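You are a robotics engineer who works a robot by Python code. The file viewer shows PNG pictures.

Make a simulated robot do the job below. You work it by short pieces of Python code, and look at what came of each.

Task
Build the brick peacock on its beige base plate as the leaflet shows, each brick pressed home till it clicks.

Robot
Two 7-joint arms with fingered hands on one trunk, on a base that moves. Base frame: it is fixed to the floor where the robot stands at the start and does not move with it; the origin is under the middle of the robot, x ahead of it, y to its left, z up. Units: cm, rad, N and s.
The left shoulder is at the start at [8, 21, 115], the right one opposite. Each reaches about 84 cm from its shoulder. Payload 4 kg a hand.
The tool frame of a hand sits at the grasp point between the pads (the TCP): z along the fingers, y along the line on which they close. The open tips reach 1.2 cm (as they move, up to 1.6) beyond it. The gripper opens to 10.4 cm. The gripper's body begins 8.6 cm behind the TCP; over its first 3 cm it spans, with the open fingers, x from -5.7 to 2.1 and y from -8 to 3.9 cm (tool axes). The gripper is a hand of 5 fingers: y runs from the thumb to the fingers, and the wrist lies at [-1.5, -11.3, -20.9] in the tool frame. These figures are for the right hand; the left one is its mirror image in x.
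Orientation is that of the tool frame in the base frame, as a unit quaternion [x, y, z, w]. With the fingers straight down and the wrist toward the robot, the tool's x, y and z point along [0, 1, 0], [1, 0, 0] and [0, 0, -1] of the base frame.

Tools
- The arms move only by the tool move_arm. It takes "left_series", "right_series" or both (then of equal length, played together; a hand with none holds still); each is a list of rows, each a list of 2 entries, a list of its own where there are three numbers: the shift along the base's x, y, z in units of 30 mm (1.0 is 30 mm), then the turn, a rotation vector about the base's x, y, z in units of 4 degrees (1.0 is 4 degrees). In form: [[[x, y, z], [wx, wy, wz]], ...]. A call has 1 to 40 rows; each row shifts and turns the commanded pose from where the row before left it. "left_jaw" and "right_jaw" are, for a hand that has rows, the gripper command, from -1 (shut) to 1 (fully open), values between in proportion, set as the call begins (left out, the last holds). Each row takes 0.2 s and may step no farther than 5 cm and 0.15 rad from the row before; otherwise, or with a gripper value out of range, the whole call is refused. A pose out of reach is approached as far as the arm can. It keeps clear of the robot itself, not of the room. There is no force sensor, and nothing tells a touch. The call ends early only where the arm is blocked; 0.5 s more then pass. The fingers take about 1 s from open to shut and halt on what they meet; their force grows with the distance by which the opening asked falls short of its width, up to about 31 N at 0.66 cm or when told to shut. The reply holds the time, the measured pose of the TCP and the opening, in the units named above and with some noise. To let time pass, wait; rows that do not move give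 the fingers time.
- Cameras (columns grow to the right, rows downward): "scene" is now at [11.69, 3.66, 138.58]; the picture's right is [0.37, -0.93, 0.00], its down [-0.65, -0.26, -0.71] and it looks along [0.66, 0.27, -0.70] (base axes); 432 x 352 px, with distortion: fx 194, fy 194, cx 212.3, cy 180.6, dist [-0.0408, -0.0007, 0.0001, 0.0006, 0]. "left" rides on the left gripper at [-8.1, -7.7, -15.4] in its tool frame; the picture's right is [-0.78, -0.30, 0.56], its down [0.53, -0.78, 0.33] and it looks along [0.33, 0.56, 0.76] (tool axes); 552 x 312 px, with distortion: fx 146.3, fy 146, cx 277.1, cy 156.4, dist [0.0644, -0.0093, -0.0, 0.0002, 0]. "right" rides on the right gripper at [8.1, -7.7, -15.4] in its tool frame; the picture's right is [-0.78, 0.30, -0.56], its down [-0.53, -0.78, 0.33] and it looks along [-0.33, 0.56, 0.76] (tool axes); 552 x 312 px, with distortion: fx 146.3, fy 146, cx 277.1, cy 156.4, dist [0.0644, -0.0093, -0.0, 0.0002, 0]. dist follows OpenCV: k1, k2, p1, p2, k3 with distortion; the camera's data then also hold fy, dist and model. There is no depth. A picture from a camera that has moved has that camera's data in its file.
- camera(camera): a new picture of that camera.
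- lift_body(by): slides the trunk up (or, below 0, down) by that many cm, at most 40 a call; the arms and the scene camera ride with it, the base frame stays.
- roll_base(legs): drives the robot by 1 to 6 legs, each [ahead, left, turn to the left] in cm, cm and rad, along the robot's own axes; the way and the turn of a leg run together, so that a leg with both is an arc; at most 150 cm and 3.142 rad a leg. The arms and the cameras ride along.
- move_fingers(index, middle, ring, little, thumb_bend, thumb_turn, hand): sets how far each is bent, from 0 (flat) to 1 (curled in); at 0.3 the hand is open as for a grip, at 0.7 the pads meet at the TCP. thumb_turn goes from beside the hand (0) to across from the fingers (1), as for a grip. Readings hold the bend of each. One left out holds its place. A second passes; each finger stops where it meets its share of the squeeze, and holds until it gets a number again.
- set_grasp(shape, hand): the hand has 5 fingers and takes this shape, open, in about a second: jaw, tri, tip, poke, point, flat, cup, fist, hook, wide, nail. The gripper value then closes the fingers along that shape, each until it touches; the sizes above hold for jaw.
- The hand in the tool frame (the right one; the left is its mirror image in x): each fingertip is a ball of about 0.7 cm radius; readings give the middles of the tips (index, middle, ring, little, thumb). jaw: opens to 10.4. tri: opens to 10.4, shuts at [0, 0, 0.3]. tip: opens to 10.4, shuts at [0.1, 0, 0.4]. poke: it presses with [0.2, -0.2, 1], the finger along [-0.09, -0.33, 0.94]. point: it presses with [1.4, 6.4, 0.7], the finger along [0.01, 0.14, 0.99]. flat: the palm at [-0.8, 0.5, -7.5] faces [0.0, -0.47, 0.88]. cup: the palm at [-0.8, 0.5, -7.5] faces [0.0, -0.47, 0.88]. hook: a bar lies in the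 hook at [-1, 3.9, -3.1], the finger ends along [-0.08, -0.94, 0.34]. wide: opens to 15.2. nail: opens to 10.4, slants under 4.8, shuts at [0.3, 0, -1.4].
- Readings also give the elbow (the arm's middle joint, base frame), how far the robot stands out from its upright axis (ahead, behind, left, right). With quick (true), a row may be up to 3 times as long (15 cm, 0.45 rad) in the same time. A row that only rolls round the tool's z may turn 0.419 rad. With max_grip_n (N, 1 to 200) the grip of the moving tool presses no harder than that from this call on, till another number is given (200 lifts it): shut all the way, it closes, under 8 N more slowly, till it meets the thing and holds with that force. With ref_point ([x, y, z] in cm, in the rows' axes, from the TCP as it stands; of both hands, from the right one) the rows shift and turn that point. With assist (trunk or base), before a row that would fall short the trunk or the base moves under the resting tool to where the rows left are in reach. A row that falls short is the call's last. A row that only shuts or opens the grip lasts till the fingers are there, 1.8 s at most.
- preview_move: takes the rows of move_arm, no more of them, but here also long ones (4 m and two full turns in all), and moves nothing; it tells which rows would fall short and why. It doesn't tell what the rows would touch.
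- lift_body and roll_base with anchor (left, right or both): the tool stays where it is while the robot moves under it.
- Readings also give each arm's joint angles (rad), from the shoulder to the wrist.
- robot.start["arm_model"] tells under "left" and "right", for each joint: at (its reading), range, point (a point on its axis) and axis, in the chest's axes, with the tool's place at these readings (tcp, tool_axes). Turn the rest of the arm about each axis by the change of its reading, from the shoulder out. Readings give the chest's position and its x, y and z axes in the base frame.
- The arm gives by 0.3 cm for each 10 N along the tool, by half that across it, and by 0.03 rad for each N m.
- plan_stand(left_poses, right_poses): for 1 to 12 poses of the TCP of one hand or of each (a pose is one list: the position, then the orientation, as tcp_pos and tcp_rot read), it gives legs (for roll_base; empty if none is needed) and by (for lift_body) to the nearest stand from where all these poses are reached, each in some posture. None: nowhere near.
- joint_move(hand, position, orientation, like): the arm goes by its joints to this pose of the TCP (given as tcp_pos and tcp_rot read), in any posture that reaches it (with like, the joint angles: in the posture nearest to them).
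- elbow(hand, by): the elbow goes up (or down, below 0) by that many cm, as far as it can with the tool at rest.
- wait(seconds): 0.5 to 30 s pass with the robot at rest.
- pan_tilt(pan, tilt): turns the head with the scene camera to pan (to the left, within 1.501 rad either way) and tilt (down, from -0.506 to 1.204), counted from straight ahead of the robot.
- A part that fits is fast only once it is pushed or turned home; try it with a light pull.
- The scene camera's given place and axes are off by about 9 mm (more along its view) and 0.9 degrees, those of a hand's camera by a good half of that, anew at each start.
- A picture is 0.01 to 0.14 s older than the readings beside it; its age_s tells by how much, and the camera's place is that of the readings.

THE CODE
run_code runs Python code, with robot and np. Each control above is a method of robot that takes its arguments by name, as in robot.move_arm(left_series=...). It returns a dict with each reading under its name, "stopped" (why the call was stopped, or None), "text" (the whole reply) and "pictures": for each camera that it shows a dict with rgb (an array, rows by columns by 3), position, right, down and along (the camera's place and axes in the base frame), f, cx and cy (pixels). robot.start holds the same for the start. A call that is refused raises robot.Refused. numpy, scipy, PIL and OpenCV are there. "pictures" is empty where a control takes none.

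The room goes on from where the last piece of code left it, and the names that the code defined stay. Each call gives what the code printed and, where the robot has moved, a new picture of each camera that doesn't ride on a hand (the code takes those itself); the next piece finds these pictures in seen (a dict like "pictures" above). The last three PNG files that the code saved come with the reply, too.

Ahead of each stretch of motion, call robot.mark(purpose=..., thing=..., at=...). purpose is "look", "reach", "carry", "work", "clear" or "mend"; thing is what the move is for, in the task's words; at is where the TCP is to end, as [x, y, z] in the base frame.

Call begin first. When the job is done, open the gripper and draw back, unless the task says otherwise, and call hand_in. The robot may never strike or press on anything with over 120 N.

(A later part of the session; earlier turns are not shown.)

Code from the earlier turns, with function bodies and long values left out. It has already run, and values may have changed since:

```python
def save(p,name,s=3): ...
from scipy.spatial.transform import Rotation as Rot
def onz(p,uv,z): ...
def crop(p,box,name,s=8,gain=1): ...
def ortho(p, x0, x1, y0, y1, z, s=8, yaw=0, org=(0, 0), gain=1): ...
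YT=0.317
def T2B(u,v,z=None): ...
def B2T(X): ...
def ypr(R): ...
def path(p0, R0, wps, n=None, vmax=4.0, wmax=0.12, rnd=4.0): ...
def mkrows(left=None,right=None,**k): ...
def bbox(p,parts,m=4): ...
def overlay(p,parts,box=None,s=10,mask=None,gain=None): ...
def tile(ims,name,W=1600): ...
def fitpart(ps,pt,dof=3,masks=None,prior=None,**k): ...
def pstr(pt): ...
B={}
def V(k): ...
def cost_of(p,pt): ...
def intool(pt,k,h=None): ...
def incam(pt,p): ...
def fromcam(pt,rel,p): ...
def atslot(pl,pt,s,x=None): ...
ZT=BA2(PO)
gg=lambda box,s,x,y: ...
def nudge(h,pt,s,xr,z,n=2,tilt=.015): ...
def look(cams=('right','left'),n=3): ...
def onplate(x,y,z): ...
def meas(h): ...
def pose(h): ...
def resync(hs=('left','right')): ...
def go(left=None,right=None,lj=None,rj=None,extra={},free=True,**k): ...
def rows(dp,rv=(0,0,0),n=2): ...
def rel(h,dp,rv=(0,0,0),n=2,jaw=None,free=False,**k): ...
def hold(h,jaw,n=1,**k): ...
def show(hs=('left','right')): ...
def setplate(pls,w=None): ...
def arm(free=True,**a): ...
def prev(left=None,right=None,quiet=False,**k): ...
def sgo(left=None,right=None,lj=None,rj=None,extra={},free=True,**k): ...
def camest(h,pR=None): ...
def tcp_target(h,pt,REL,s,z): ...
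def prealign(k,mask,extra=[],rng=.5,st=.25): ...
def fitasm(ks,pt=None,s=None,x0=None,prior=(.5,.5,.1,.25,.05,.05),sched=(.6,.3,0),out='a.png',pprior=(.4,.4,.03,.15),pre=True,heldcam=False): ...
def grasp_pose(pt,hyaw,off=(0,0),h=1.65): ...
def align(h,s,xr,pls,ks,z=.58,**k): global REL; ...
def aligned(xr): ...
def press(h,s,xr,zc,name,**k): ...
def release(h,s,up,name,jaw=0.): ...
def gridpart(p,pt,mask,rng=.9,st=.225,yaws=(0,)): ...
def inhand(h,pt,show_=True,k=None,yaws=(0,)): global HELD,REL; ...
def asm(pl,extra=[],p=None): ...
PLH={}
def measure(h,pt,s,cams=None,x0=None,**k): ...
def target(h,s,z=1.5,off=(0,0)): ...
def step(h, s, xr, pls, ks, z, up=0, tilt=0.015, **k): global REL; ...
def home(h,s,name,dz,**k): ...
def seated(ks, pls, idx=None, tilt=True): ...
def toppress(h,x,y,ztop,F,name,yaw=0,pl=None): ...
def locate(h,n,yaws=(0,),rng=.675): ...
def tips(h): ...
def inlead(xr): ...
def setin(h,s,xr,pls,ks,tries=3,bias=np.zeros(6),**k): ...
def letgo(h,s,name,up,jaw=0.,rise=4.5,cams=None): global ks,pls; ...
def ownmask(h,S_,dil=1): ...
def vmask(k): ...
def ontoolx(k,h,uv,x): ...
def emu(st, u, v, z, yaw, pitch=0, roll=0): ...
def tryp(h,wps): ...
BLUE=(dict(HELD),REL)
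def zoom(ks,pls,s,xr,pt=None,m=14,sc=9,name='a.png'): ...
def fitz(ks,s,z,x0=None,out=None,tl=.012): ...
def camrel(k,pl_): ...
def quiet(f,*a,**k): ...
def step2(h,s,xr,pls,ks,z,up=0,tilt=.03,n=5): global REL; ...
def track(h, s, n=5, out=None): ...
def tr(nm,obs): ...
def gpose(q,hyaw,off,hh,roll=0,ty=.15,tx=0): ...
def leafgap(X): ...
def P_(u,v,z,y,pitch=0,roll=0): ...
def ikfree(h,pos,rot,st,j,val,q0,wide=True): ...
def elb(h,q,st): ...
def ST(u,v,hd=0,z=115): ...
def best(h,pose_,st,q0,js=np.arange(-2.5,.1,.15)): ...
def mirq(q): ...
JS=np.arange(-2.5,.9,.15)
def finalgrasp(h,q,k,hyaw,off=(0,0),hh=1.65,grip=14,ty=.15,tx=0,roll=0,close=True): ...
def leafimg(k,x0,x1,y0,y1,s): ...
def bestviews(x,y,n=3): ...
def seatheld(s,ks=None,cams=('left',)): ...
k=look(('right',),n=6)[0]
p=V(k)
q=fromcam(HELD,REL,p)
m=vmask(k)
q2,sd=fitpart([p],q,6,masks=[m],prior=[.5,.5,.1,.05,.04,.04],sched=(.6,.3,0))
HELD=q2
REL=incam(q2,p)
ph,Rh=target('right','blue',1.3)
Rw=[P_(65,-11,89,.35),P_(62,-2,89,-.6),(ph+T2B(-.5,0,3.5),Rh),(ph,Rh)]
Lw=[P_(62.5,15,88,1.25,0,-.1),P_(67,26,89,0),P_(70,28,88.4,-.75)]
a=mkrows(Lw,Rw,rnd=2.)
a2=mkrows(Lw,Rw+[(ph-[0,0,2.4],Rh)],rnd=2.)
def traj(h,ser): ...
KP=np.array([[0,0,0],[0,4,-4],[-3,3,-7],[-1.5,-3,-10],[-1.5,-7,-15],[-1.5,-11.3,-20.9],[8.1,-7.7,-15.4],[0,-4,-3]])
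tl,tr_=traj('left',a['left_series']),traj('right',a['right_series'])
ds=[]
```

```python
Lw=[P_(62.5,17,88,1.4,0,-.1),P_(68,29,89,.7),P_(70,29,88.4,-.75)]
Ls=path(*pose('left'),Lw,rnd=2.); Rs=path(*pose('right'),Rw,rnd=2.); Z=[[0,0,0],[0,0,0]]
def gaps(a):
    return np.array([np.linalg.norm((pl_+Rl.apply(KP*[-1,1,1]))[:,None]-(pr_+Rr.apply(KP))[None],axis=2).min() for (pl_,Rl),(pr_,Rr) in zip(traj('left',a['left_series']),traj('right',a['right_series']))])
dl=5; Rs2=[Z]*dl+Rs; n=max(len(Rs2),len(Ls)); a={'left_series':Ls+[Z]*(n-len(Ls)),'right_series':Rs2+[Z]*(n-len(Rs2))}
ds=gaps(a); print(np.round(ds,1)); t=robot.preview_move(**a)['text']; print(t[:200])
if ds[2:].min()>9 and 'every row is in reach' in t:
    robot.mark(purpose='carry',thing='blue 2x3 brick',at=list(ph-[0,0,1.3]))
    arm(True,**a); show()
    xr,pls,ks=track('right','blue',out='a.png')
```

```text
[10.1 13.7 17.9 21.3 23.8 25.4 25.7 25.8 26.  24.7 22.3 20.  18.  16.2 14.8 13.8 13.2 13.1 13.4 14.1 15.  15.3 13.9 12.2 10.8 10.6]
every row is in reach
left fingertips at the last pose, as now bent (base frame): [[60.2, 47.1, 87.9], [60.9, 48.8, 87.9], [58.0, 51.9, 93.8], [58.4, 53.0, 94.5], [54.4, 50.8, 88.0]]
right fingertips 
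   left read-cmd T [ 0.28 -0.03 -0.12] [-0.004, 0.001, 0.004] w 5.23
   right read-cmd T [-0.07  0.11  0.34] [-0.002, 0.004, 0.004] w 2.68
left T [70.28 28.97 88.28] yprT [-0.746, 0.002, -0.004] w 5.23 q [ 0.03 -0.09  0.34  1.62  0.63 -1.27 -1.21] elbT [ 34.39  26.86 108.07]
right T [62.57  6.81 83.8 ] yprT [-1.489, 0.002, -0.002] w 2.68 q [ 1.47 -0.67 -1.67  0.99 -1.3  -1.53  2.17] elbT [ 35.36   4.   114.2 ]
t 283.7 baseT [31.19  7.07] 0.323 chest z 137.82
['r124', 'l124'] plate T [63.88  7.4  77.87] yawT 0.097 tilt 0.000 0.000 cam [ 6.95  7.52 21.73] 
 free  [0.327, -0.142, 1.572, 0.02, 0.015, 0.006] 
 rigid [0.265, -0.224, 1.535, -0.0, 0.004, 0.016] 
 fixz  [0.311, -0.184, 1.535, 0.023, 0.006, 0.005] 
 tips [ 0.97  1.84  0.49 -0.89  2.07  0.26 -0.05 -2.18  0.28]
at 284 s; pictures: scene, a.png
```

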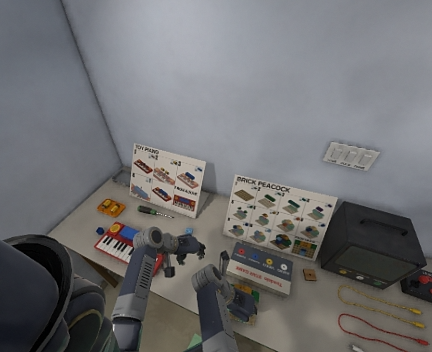

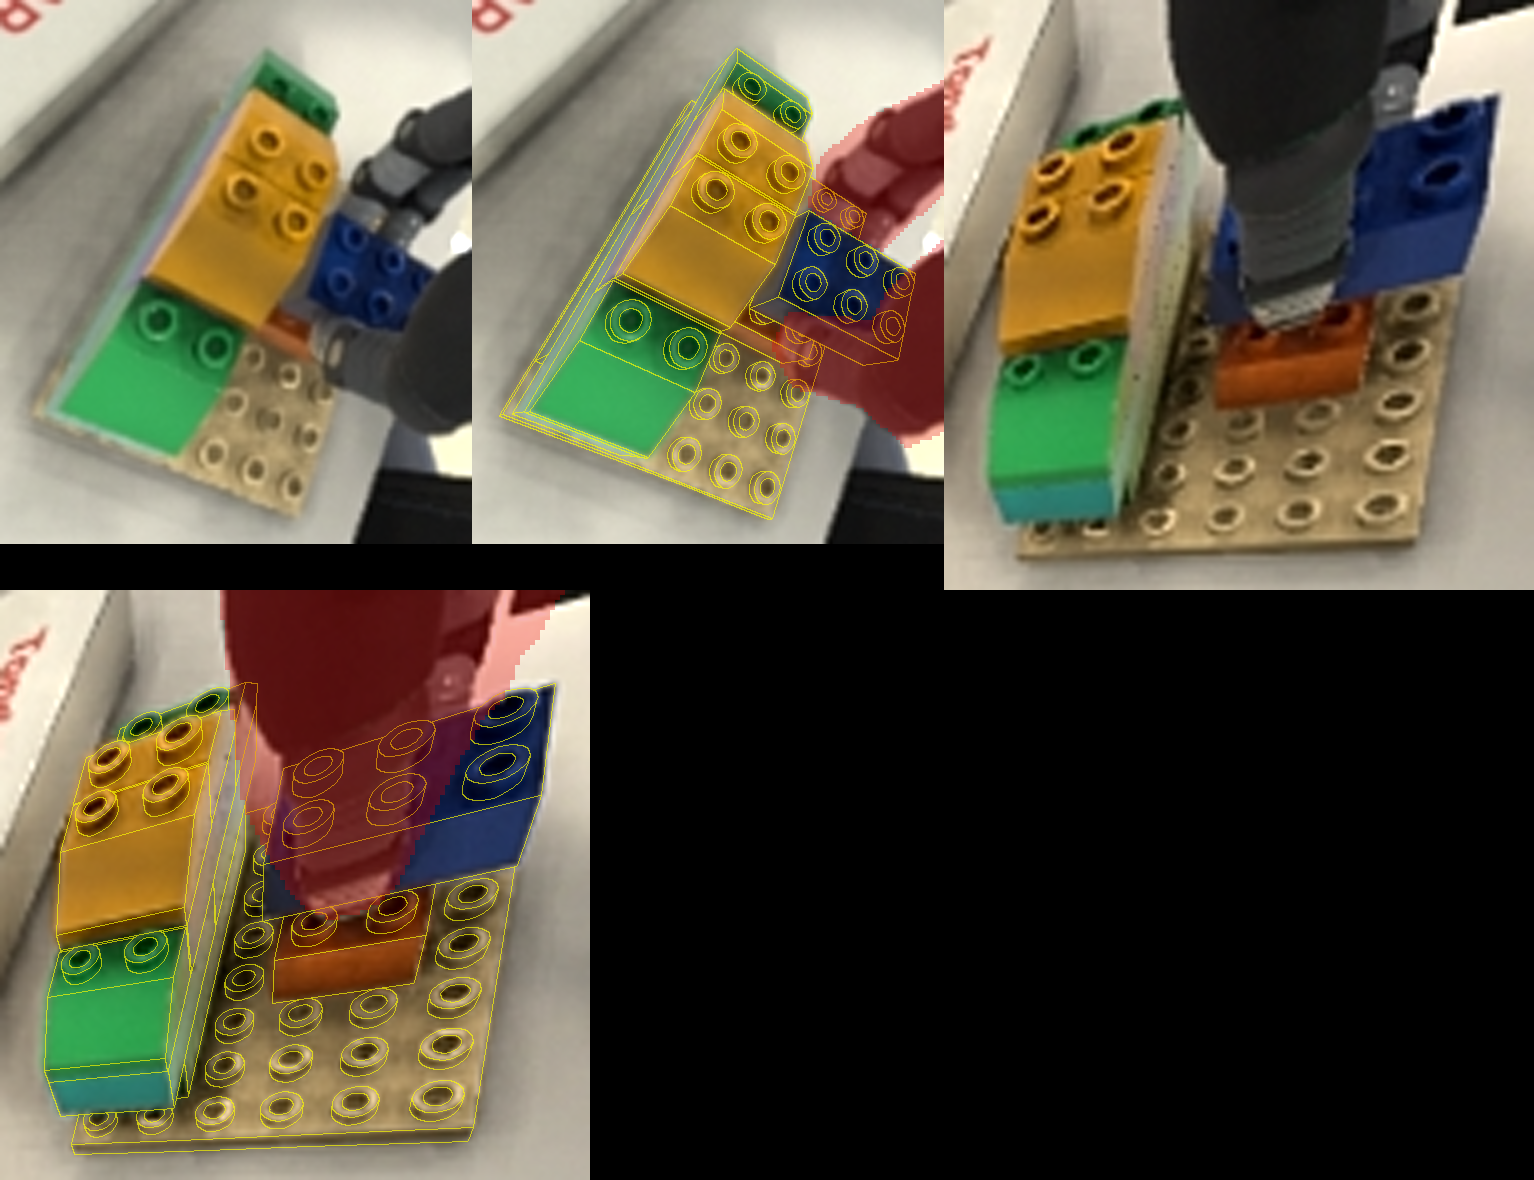

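```python
REL=incam(atslot(pls[0],HELD,'blue',xr),V(ks[0]))
d=B['plate']['R'].apply([-.29,.16,-.7])
arm(False,right_series=rows(d*[1,1,.3],(0,0,-.02),2)+rows(d*[0,0,.7],n=2))
xr,pls,ks=track('right','blue')
```

```text
right read-cmd T [0.14 0.22 0.03] [-0.003, 0.005, 0.002] w 2.68
['r125', 'l125'] plate T [63.97  7.53 77.76] yawT 0.096 tilt 0.000 0.000 cam [ 6.9   7.46 20.95] 
 free  [0.055, -0.109, 0.809, -0.007, 0.005, 0.019] 
 rigid [0.076, -0.12, 0.794, 0.002, 0.003, 0.007] 
 fixz  [0.066, -0.118, 0.794, -0.001, 0.006, 0.011] 
 tips [ 0.97  1.84  0.49 -0.89  2.07  0.26 -0.05 -2.18  0.28]
at 285 s; pictures: scene
```

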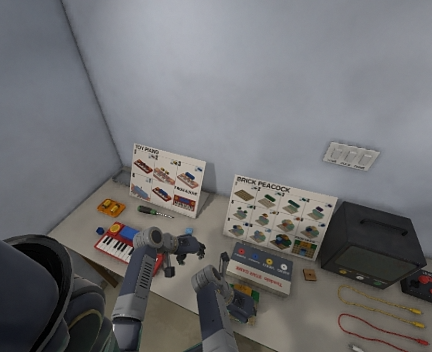

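```python
d=B['plate']['R'].apply([-.05,.11,-.25])
arm(False,right_series=rows(d,n=2))
xr,pls,ks=track('right','blue')
```

```text
right read-cmd T [ 0.13  0.19 -0.02] [-0.003, 0.005, 0.004] w 2.68
['r126', 'l126'] plate T [63.92  7.46 77.78] yawT 0.096 tilt 0.000 0.000 cam [ 6.86  7.62 20.65] 
 free  [0.006, 0.041, 0.501, -0.011, -0.001, 0.02] 
 rigid [0.036, 0.039, 0.496, 0.003, 0.003, 0.007] 
 fixz  [0.029, 0.031, 0.496, -0.007, -0.0, 0.009] 
 tips [ 0.97  1.84  0.49 -0.89  2.07  0.26 -0.05 -2.18  0.28]
at 286 s; pictures: scene
```

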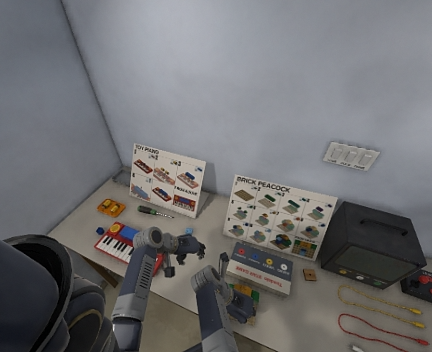

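```python
arm(False,right_series=rows(B['plate']['R'].apply([-.015,-.015,-.33]),n=3))
xr,pls,ks=track('right','blue')
```

```text
right read-cmd T [0.09 0.24 0.16] [-0.008, 0.001, 0.004] w 2.69
['r127', 'l127'] plate T [63.97  7.53 77.78] yawT 0.099 tilt 0.000 0.000 cam [ 6.75  7.69 20.48] 
 free  [-0.057, 0.133, 0.403, -0.015, -0.001, 0.01] 
 rigid [-0.033, 0.085, 0.34, 0.002, 0.001, 0.005] 
 fixz  [-0.051, 0.068, 0.34, -0.005, -0.007, 0.001] 
 tips [ 0.97  1.84  0.49 -0.89  2.07  0.26 -0.05 -2.18  0.28]
at 287 s; pictures: scene
```

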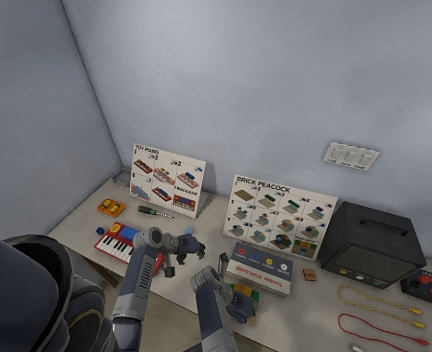

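```python
ks=look(('right','left'),n=8)
for z in (.43,.33):
    for kk in (ks,ks[:1],ks[1:]): x_,p_=quiet(fitz,kk,'blue',z); print(z,kk,np.round(x_,3).tolist())
x_,p_=fitasm(ks,HELD,'blue',np.array([0,0,0,.38,0,0]),out=None); zoom(ks,p_,'blue',x_,m=12,sc=9)
```

```text
0.43 ['r128', 'l128'] [-0.049, 0.144, -0.013, 0.43, -0.002, 0.006]
0.43 ['r128'] [-0.006, 0.162, -0.015, 0.43, -0.001, -0.002]
0.43 ['l128'] [-0.017, 0.114, -0.005, 0.43, -0.006, -0.01]
0.33 ['r128', 'l128'] [-0.041, 0.085, -0.005, 0.33, 0.002, -0.002]
0.33 ['r128'] [-0.05, 0.099, -0.012, 0.33, -0.003, -0.003]
0.33 ['l128'] [-0.057, 0.026, -0.01, 0.33, -0.008, -0.0]
r128 plate T [63.97  7.53 77.79] yawT 0.098 tilt 0.000 0.000 res 10.2
l128 plate T [64.04  7.4  77.76] yawT 0.099 tilt 0.000 0.000 res 8.8
rel: x,y,z [-0.05  0.1   0.39] yaw,rx,ry [-0.007, -0.01, 0.004] sd [0.017, 0.022, 0.026, 0.005, 0.008, 0.007]
at 287 s; pictures: a.png
```

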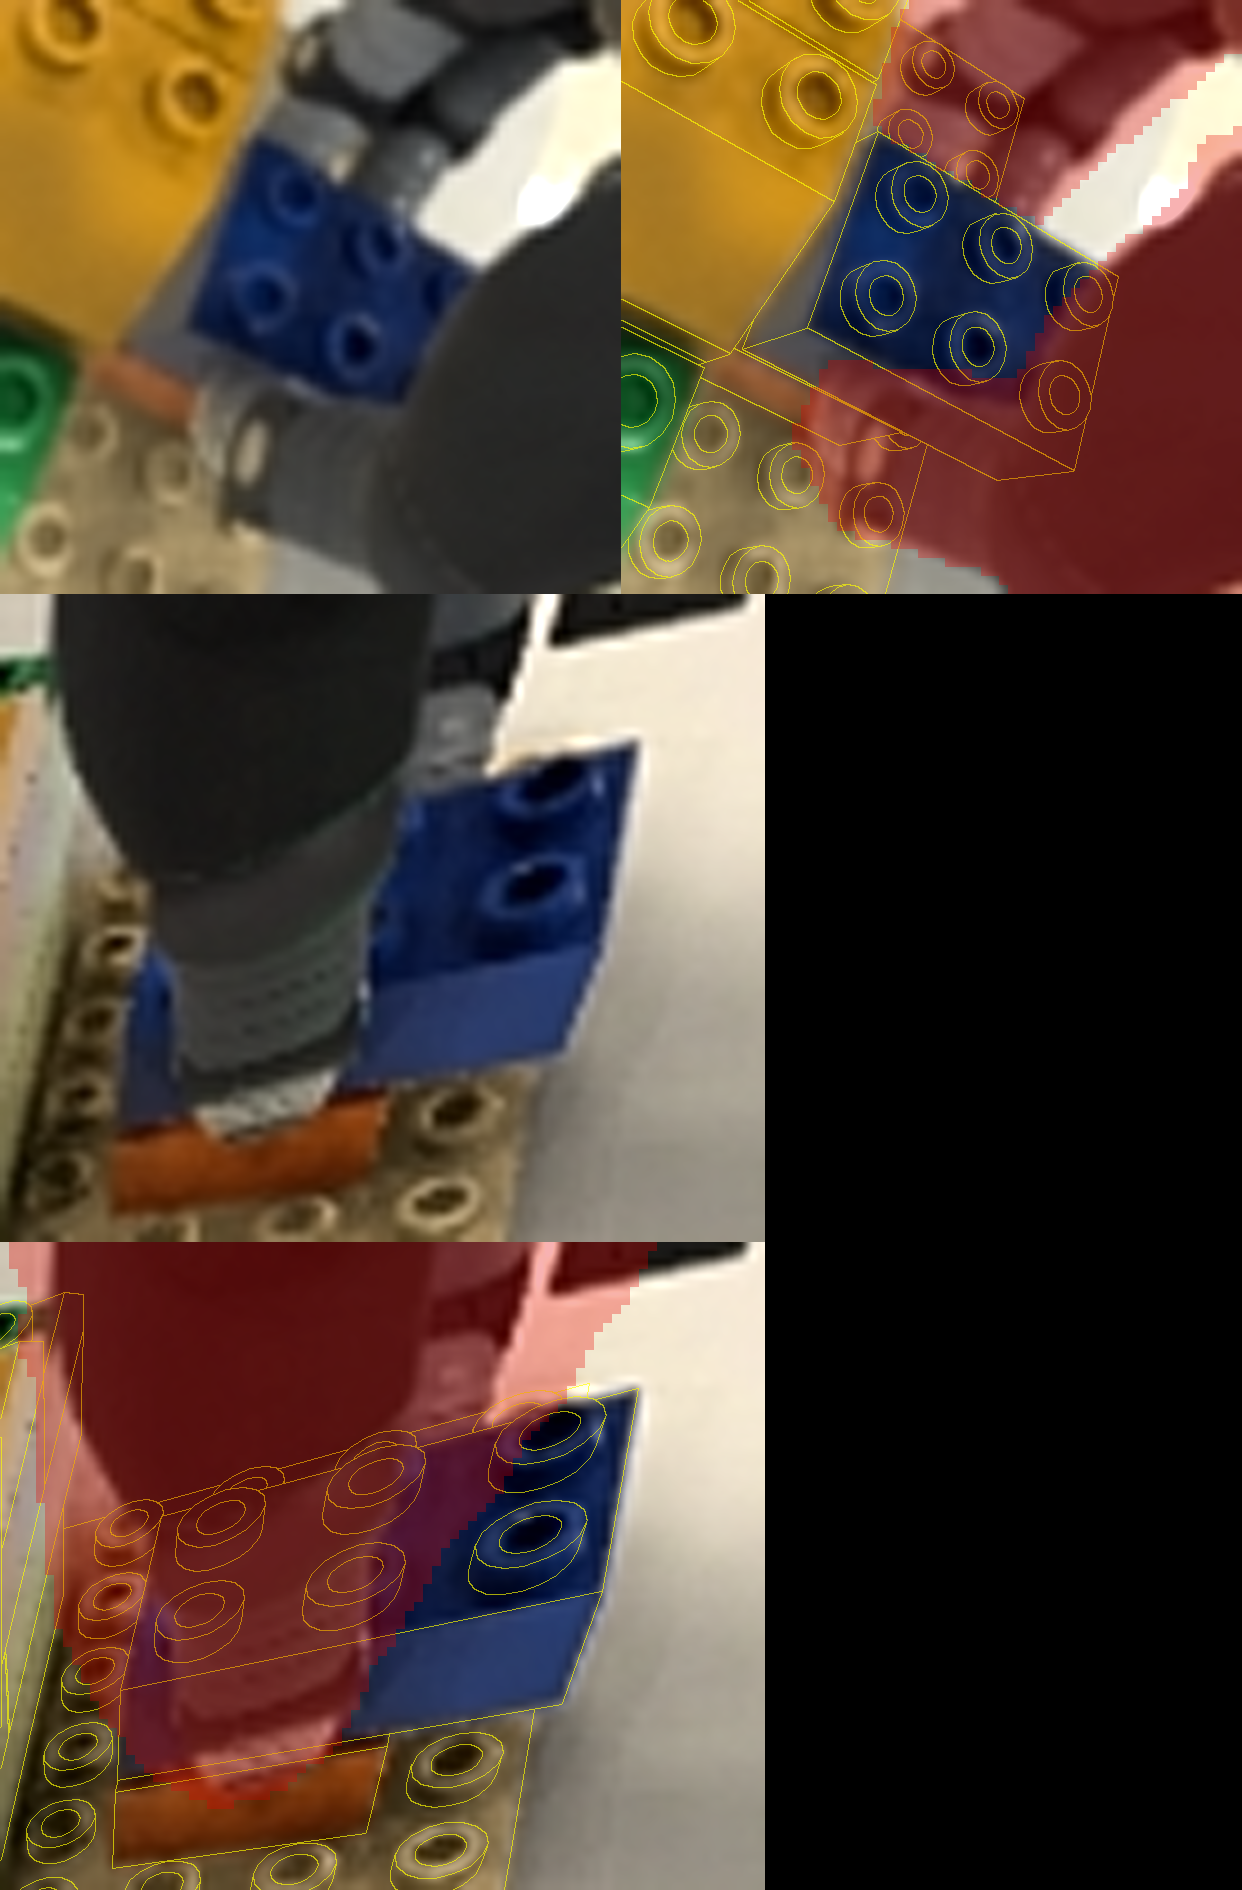

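```python
xr,pls=quiet(fitz,ks,'blue',.43); REL=incam(atslot(pls[0],HELD,'blue',xr),V(ks[0]))
d=B['plate']['R'].apply([.03,-.12,0])
arm(False,right_series=rows([0,0,.38],n=2)+rows(d,(0,0,.006),n=1)+rows([0,0,-.12],n=1))
xr,pls,ks=track('right','blue')
```

```text
right read-cmd T [ 0.09  0.12 -0.06] [-0.005, 0.005, -0.004] w 2.69
['r129', 'l129'] plate T [63.95  7.41 77.82] yawT 0.096 tilt 0.000 0.000 cam [ 6.8   7.49 20.54] 
 free  [-0.077, -0.064, 0.409, -0.01, 0.007, 0.019] 
 rigid [-0.057, -0.044, 0.487, -0.013, -0.001, 0.009] 
 fixz  [-0.025, -0.025, 0.487, -0.007, 0.001, 0.003] 
 tips [ 0.97  1.84  0.49 -0.89  2.07  0.26 -0.05 -2.18  0.28]
at 288 s; pictures: scene
```

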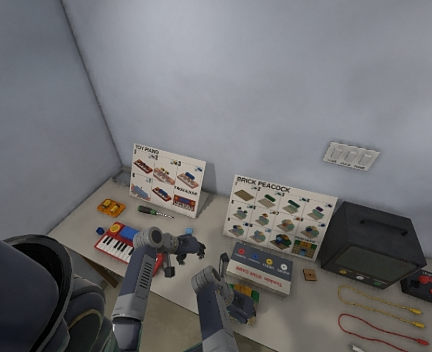

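```python
arm(False,right_series=rows(B['plate']['R'].apply([.04,.0,-.33]),n=3))
xr,pls,ks=track('right','blue')
for z in (.43,.33): x_,p_=quiet(fitz,ks,'blue',z); print(z,np.round(x_,3).tolist())
```

```text
right read-cmd T [-0.06  0.08  0.06] [-0.005, 0.005, -0.004] w 2.69
['r130', 'l130'] plate T [63.84  7.35 77.75] yawT 0.100 tilt 0.000 0.000 cam [ 6.9   7.52 20.38] 
 free  [-0.02, 0.009, 0.308, -0.013, 0.009, 0.02] 
 rigid [0.027, 0.012, 0.325, -0.016, -0.001, 0.009] 
 fixz  [0.01, 0.002, 0.325, -0.008, 0.001, 0.008] 
 tips [ 0.97  1.84  0.49 -0.89  2.07  0.26 -0.05 -2.18  0.28]
0.43 [0.035, 0.086, -0.012, 0.43, 0.007, 0.008]
0.33 [0.007, 0.003, -0.008, 0.33, -0.001, 0.01]
at 288 s; pictures: scene
```

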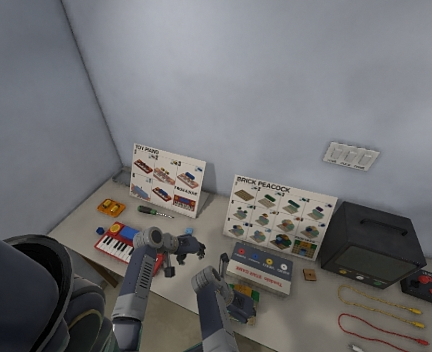

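```python
xr,pls,ks=home('right','blue','blue 2x3 brick',1.2); print(tips('right')); print(camrel(ks[0],pls[0]))
```

```text
right read-cmd T [0.04 0.15 0.87] [-0.007, -0.005, 0.002] w 2.24
r131 plate T [63.85  7.41 77.83] yawT 0.101 tilt 0.000 0.000 res 10.0
l131 plate T [64.01  7.41 77.7 ] yawT 0.101 tilt 0.000 0.000 res 8.7
rel: x,y,z [0.   0.02 0.02] yaw,rx,ry [-0.012, -0.008, 0.003] sd [0.019, 0.028, 0.03, 0.007, 0.009, 0.008]
in-hand shift [ 0.17 -0.02 -0.08] [0.003, 0.006, 0.001]
[ 0.94  1.84  0.41 -1.02  1.89  0.28 -0.06 -2.11  0.18]
[ 6.79  7.62 19.97]
at 290 s; pictures: scene, a.png
```

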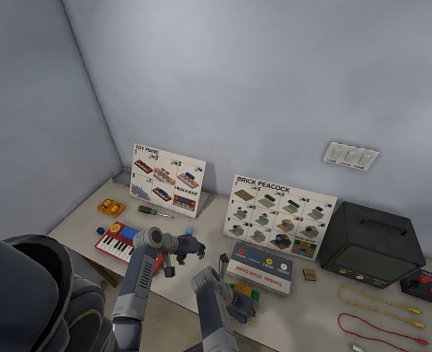

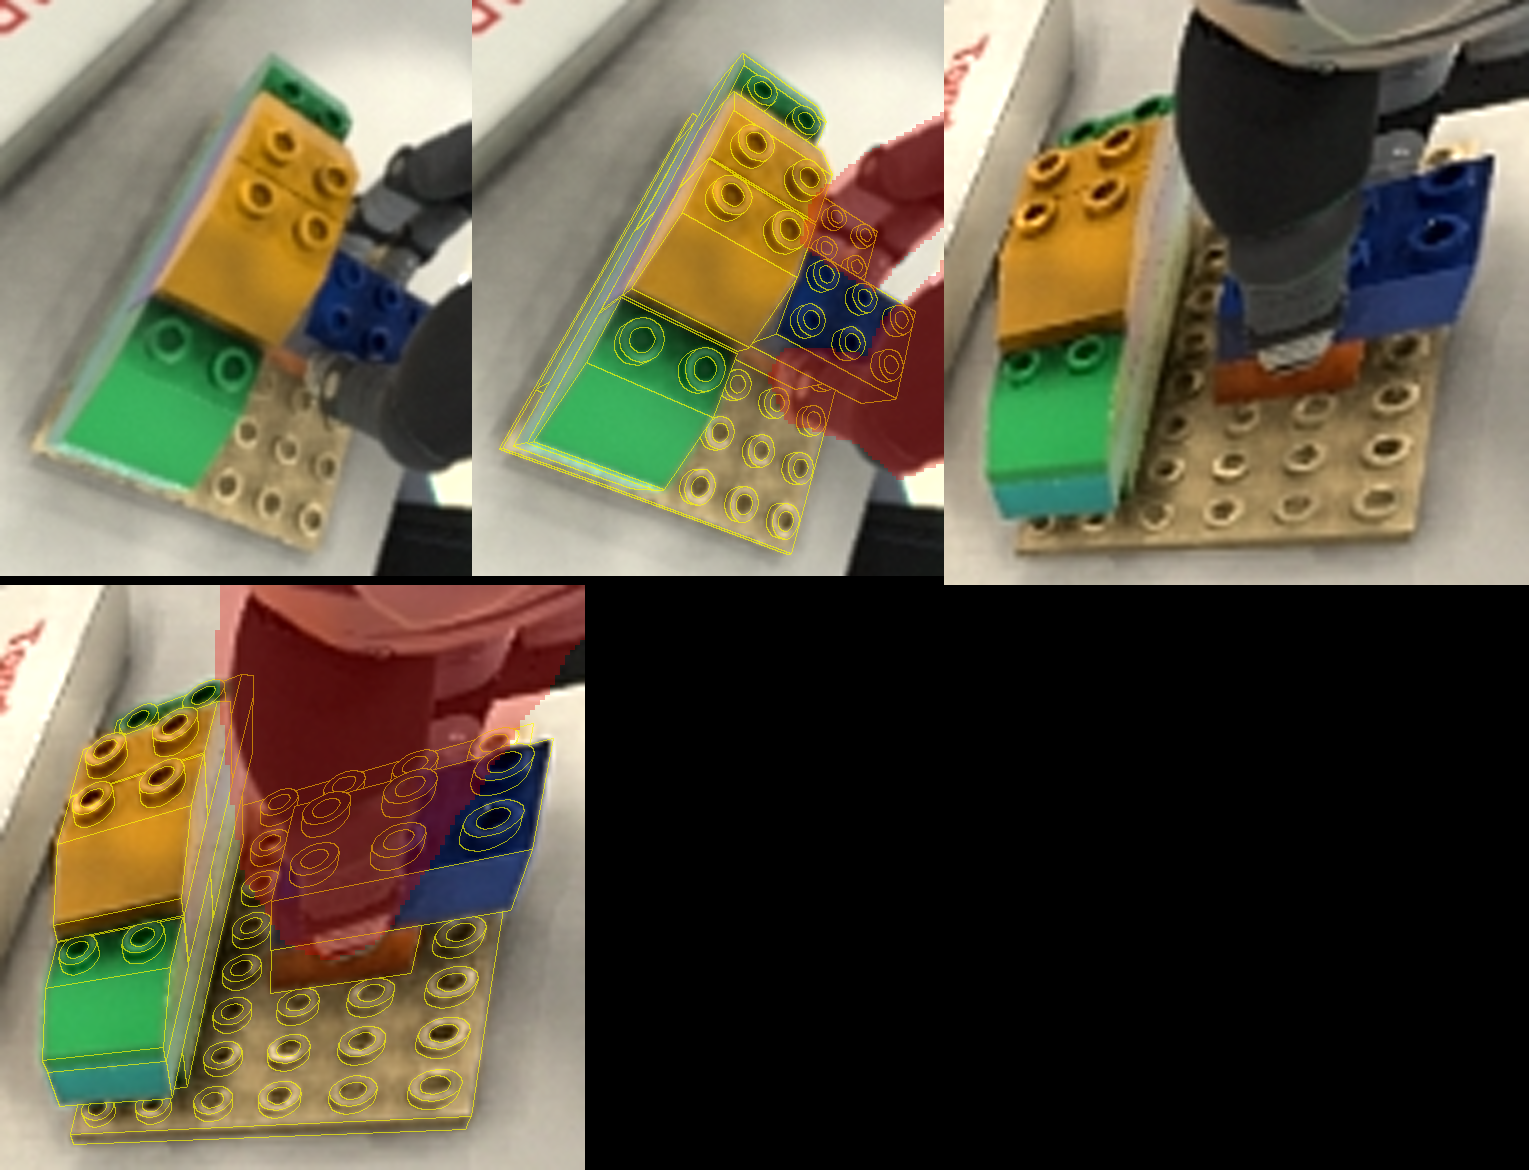

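```python
x=letgo('right','blue','blue 2x3 brick',.45,jaw=0.,rise=6)
show(); print(pstr(B['plate'])); print(PLH)
```

```text
right read-cmd T [0.09 0.13 0.38] [-0.005, -0.005, -0.0] w 2.22
   right read-cmd T [ 0.06  0.23 -0.22] [0.0, 0.0, 0.004] w 5.27
   right read-cmd T [ 0.13 -0.01  0.09] [0.0, 0.0, 0.006] w 5.27
r132 plate T [63.95  7.33 77.76] yawT 0.101 tilt 0.000 0.000 res 11.6
l132 plate T [64.03  7.39 77.83] yawT 0.099 tilt 0.000 0.000 res 9.3
res [11.3, 9.1]
   blue [-0.034, -0.001, 0.001] sd [0.017, 0.006, 0.003]
left T [70.18 28.92 88.4 ] yprT [-0.746, 0.002, -0.004] w 5.23 q [ 0.03 -0.09  0.34  1.62  0.63 -1.27 -1.21] elbT [ 34.67  27.11 108.39]
right T [62.45  6.83 87.57] yprT [-1.499, -0.0, 0.0] w 5.27 q [ 1.4  -0.7  -1.67  1.15 -1.29 -1.62  2.09] elbT [ 33.91   4.19 115.03]
t 292.9 baseT [31.19  7.07] 0.323 chest z 138.05
plate T [63.99  7.36 77.89] yawT 0.100 tilt 0.000 0.000
{'right': array([-0.03, -0.04, -0.13]), 'left': array([ 0.03,  0.04, -0.06])}
at 293 s; pictures: scene, a.png
```

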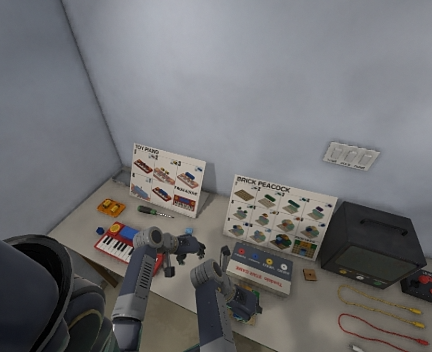

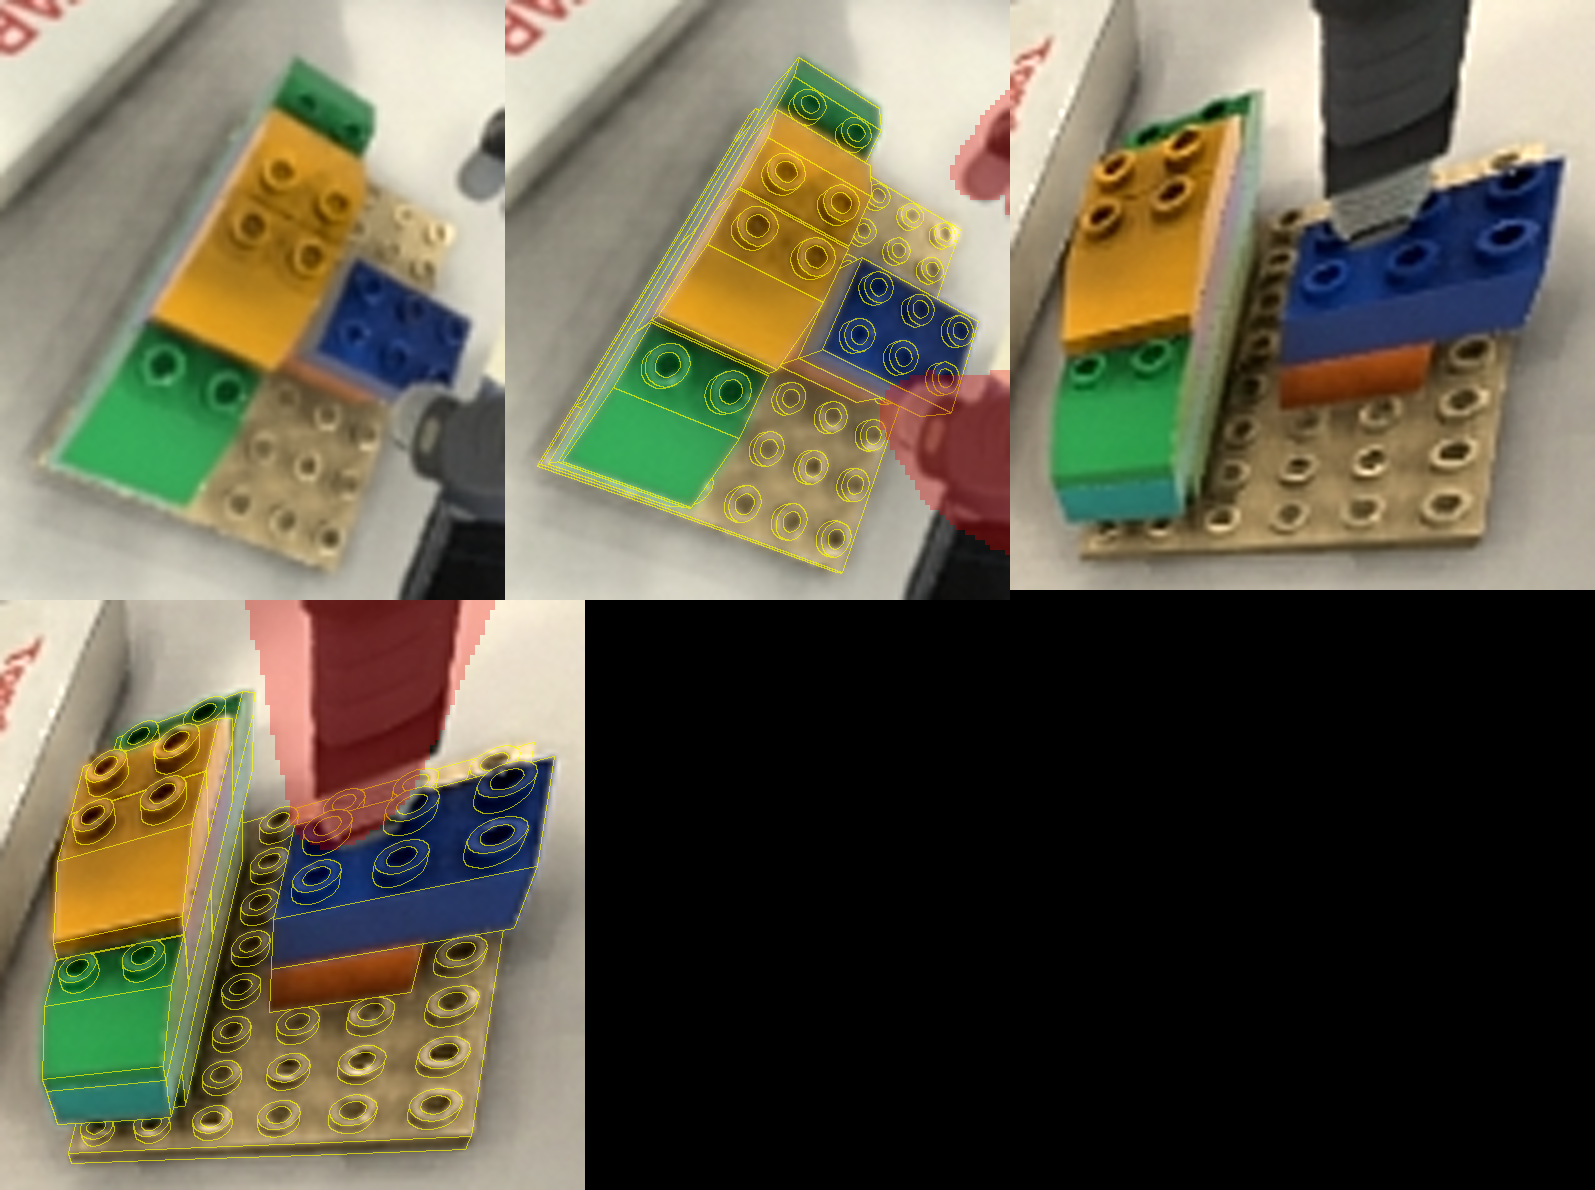

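```python
ks=look(('scene',),n=10); ksn=ks[0]; p=V(ksn)
crop(p,(85,190,205,285),'a.png',11,gain=1.6)
for nm,uv,z in [('round',(199/2,461/2),79)]: print(nm,B2T(onz(p,np.array(uv),z)))
a_=ortho(p,55,100,30,90,80.,s=16,yaw=YT,gain=1.6); print(type(a_),getattr(a_,'shape',None))
qa=np.array([.4,.9,-2.,1.2,.8,-1.2,1.5])
for z in (112,118,124):
    st=ST(31.2,7,0,z); print('chest',z)
    for nm,ps in [('round .3',P_(69.7,78.7,79.6,.3)),('round .6',P_(69.7,78.7,79.6,.6)),('round 0',P_(69.7,78.7,79.6,0)),('lb +1.78',P_(86,38.3,79.3,1.78)),('lb -1.36',P_(86,38.3,79.3,-1.36)),('put -1.47',P_(60.8,7,85.7,-1.47)),('put -.8',P_(60.8,7,84,-.8))]:
        m,q=best('left',ps,st,qa,JS); print('  ',nm,round(m,2),q,elb('left',q,st))
```

```text
round [[69.6  78.62 79.  ]]
<class 'numpy.ndarray'> (720, 960, 3)
chest 112
   round .3 0.51 [ 1.35  0.99 -0.4   0.78 -2.35  1.26  2.34] [43.64 51.42 94.07]
   round .6 0.28 [ 1.34  0.89 -0.4   0.95 -2.57  1.2   2.72] [43.49 49.6  91.88]
   round 0 0.47 [ 1.38  1.17 -0.7   0.51 -1.93  1.28  1.99] [42.79 54.54 98.9 ]
   lb +1.78 0.38 [ 0.47  1.57 -2.05  1.08  1.36 -1.63  2.43] [ 64.91  43.01 112.92]
   lb -1.36 0.76 [ 0.9   1.4  -1.75  0.89 -0.92  1.24  1.6 ] [ 56.01  52.13 107.41]
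   put -1.47 0.24 [ 0.47  0.44 -1.    2.16 -2.26  1.77  2.72] [48.85 34.64 84.5 ]
   put -.8 0.24 [-1.44  0.07  0.8   2.32  0.06 -1.73 -0.15] [37.72 26.93 82.03]
chest 118
   round .3 0.53 [ 1.33  0.94 -0.4   0.65 -2.33  1.12  2.24] [43.92 50.5  99.  ]
   round .6 0.31 [ 1.38  0.86 -0.55  0.84 -2.47  1.02  2.7 ] [42.14 49.21 97.21]
   round 0 0.29 [ 1.35  1.36 -2.2   0.32 -0.33  0.96  1.72] [ 43.79  57.01 112.91]
   lb +1.78 0.44 [ 0.44  1.42 -2.05  0.98  1.26 -1.56  2.43] [ 65.17  42.12 114.39]
   lb -1.36 0.74 [ 0.85  1.28 -1.75  0.77 -0.97  1.2   1.5 ] [ 56.62  50.7  109.8 ]
   put -1.47 0.47 [ 0.88  0.59 -1.6   2.09  0.92 -1.39 -0.41] [48.19 42.02 93.23]
   put -.8 0.34 [-1.38 -0.19  0.65  2.22  0.13 -1.42  0.  ] [36.5  34.66 88.9 ]
chest 124
   round .3 0.4 [ 1.41  1.24 -2.05  0.43 -0.61  0.65  2.03] [ 42.01  56.37 115.28]
   round .6 0.41 [ 1.34  0.84 -0.55  0.67 -2.42  0.86  2.59] [ 42.85  48.6  102.72]
   round 0 -9 [ 0.4  0.9 -2.   1.2  0.8 -1.2  1.5] [ 60.44  38.83 106.12]
   lb +1.78 0.53 [-0.34  0.79  0.8   0.82 -1.19 -1.48  1.64] [ 57.78  19.6  102.04]
   lb -1.36 0.55 [ 0.75  1.21 -1.9   0.58 -0.78  1.14  1.33] [ 58.48  48.42 114.13]
   put -1.47 0.59 [ 0.95  0.74 -1.9   1.98  0.94 -1.05 -0.4 ] [ 49.55  45.86 102.48]
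   put -.8 0.37 [-1.5  -0.35  0.65  2.08  0.13 -1.15  0.13] [36.97 39.47 96.44]
at 293 s; pictures: a.png
```

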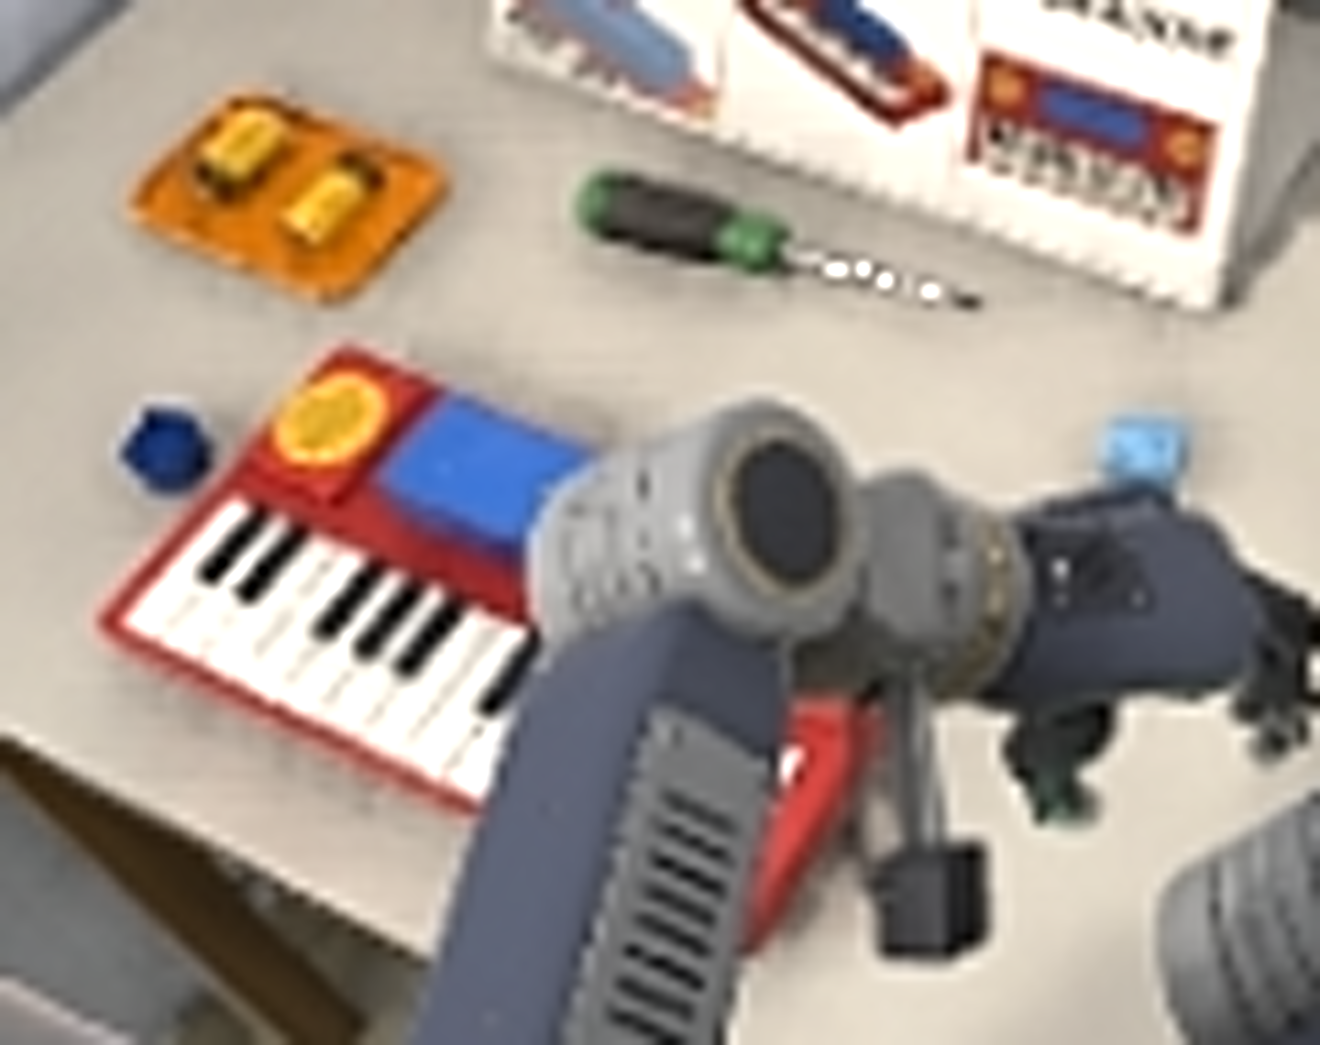

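```python
resync()
Rw=[P_(62,-1,89,-1.0),P_(66,-11,89,0),P_(70,-13,88.4,.75)]
Lw=[P_(70,45,97,-.3),P_(69.3,78.5,104,.3)]
Ls=path(*pose('left'),Lw,rnd=8.); Rs=path(*pose('right'),Rw,rnd=2.); n=max(len(Ls),len(Rs))
a={'left_series':path(*pose('left'),Lw,n=n,rnd=8.),'right_series':path(*pose('right'),Rw,n=n,rnd=2.)}
print(n,np.round(gaps(a),1)); t=robot.preview_move(**a)['text']; print(t[:300])
if 'every row is in reach' in t and gaps(a).min()>9:
    robot.mark(purpose='reach',thing='round blue brick',at=list(T2B(69.7,78.7,79.6)))
    arm(True,**a,left_jaw=0.); show()
    ks=look(('left','right','scene'),n=5)
    save(V(ks[0]),'l.png',2); save(V(ks[1]),'r.png',2)
```

```text
21 [12.6 15.6 19.4 23.6 26.3 29.  31.9 35.1 38.5 42.2 46.  50.1 54.2 58.3 62.  65.7 69.5 73.4 77.3 80.7 82.5]
every row is in reach
left fingertips at the last pose, as now bent (base frame): [[44.5, 97.4, 103.5], [43.4, 98.8, 103.5], [39.3, 97.8, 109.4], [38.5, 98.7, 110.1], [38.4, 94.2, 103.6]]
right fingertips at the last pose, as now bent (base frame): [[71.3, 12.8, 87.8], [72.8, 12.0, 87.9], [72.2, 7.7
   left read-cmd T [-0.15  0.22 -0.15] [0.0, 0.006, -0.004] w 5.23
   right read-cmd T [-0.23  0.1  -0.12] [-0.002, 0.001, -0.007] w 5.27
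left T [ 69.15  78.72 103.85] yprT [0.296, -0.005, 0.002] w 5.23 q [ 0.98  0.99  0.59  0.79  0.08 -1.38 -1.13] elbT [ 53.64  47.46 119.96]
right T [ 69.77 -12.9   88.28] yprT [0.743, -0.002, -0.001] w 5.27 q [-0.21 -0.15  0.46  1.66  0.64 -1.2  -1.11] elbT [ 33.1  -14.54 108.69]
t 298.1 baseT [31.19  7.07] 0.323 chest z 138.05
at 298 s; pictures: scene, l.png, r.png
```

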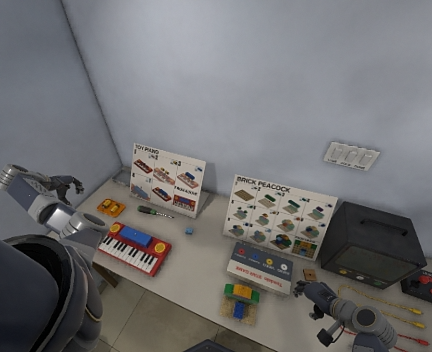

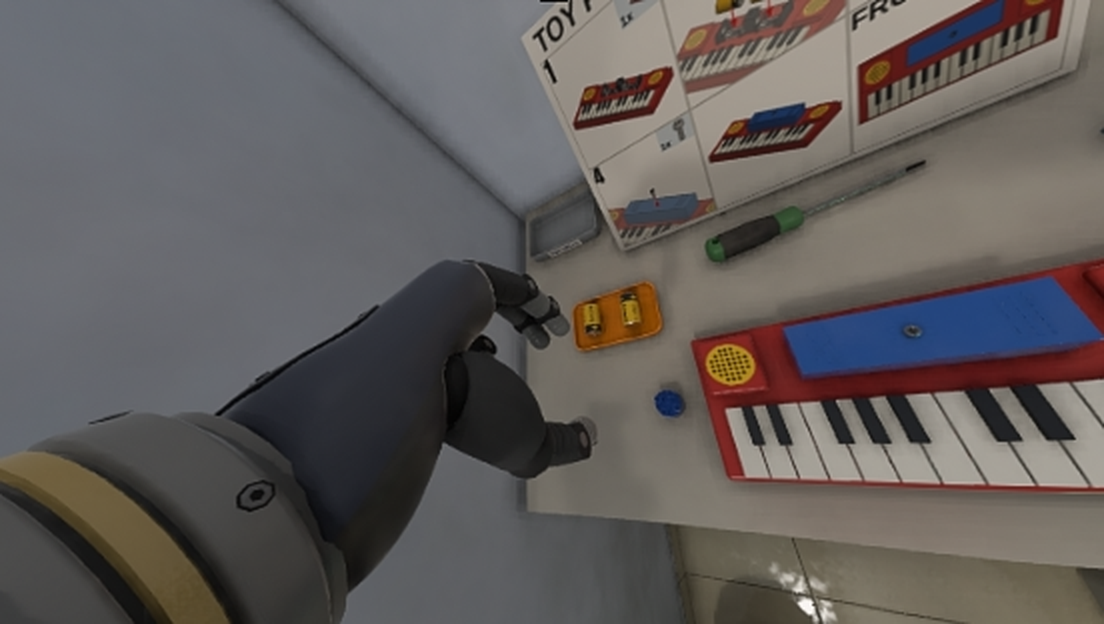

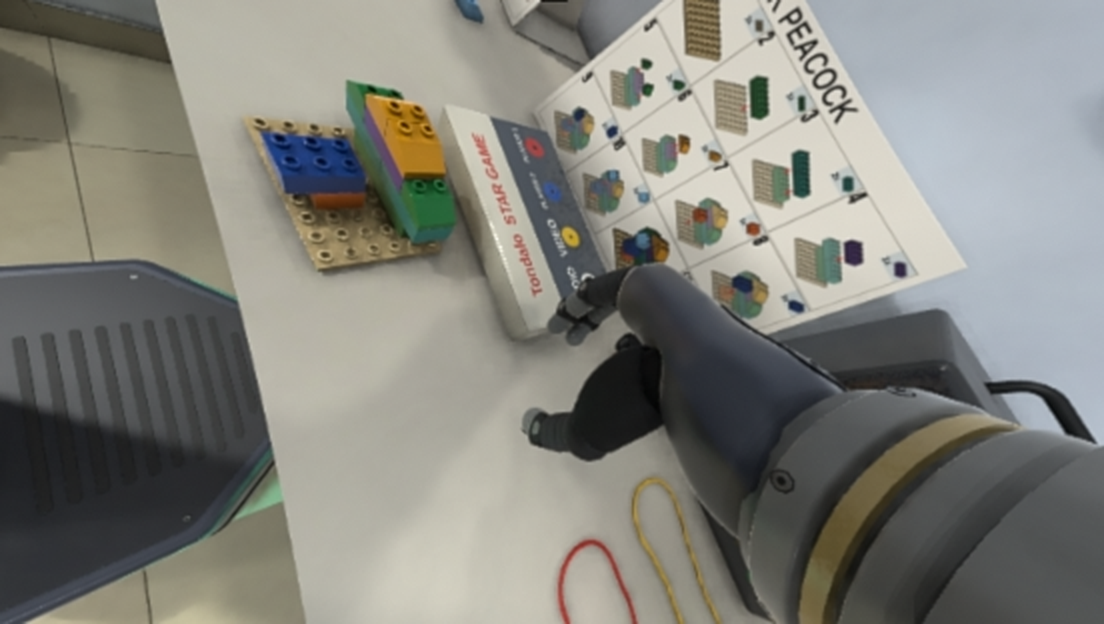

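```python
kl,kr,ksn=ks; print(ks, B['round'].keys(), B['round']['kind'])
tr('piano LB',[(kl,(692,341)),(ksn,(232.8,442.8))]); tr('piano LF',[(kl,(727,479)),(ksn,(188.6,493.5))]); tr('round',[(kl,(668.5,403)),(ksn,(200.5,461.8))])
tr('box LB',[(kl,(783,326)),(ksn,(252,452))]); tr('screw tip',[(kl,(925,162)),(ksn,(348.5,434.7))])
for uv in [(527,512),(526,262)]: print('wall',B2T(onz(V(kl),np.array(uv)/2,ZT)))
best_=[]
for y in np.arange(4)*np.pi/8:
    pt=dict(B['round']); pt['R']=Rot.from_euler('z',YT+y); q,sd=fitpart([V(kl)],pt,3,prior=[1,1,.3],sched=(1,.4,0)); best_.append((cost_of(V(kl),q),q)); print(int(best_[-1][0]),pstr(q))
q=min(best_,key=lambda t:t[0])[1]; tile(list(overlay(V(kl),[q],bbox(V(kl),[q],16),s=14)),'c.png')
```

```text
['l134', 'r134', 's134'] dict_keys(['kind', 'nx', 'ny', 'pos', 'R', 'name', 'skip']) round
piano LB [76.43 73.77 80.2 ] [[-0.1, -0.9], [-0.3, 0.4]]
piano LF [61.77 74.28 79.81] [[0.5, -2.4], [-1.1, 0.6]]
round [69.67 78.53 78.78] [[0.1, -0.6], [-0.3, 0.2]]
box LB [74.87 65.28 83.44] [[0.1, 0.3], [0.1, -0.1]]
screw tip [90.24 49.05 78.42] [[-0.6, -1.5], [-0.2, 0.6]]
wall [[ 57.35 102.23  77.89]]
wall [[101.74 101.35  77.89]]
63493 round T [69.54 78.37 77.91] yawT 0.200 tilt 0.000 0.000
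77696 round T [69.55 78.36 77.91] yawT 0.255 tilt 0.000 0.000
76925 round T [69.52 78.35 77.91] yawT 0.888 tilt 0.000 0.000
74425 round T [69.52 78.37 77.91] yawT 1.094 tilt 0.000 0.000
at 298 s; pictures: c.png
```

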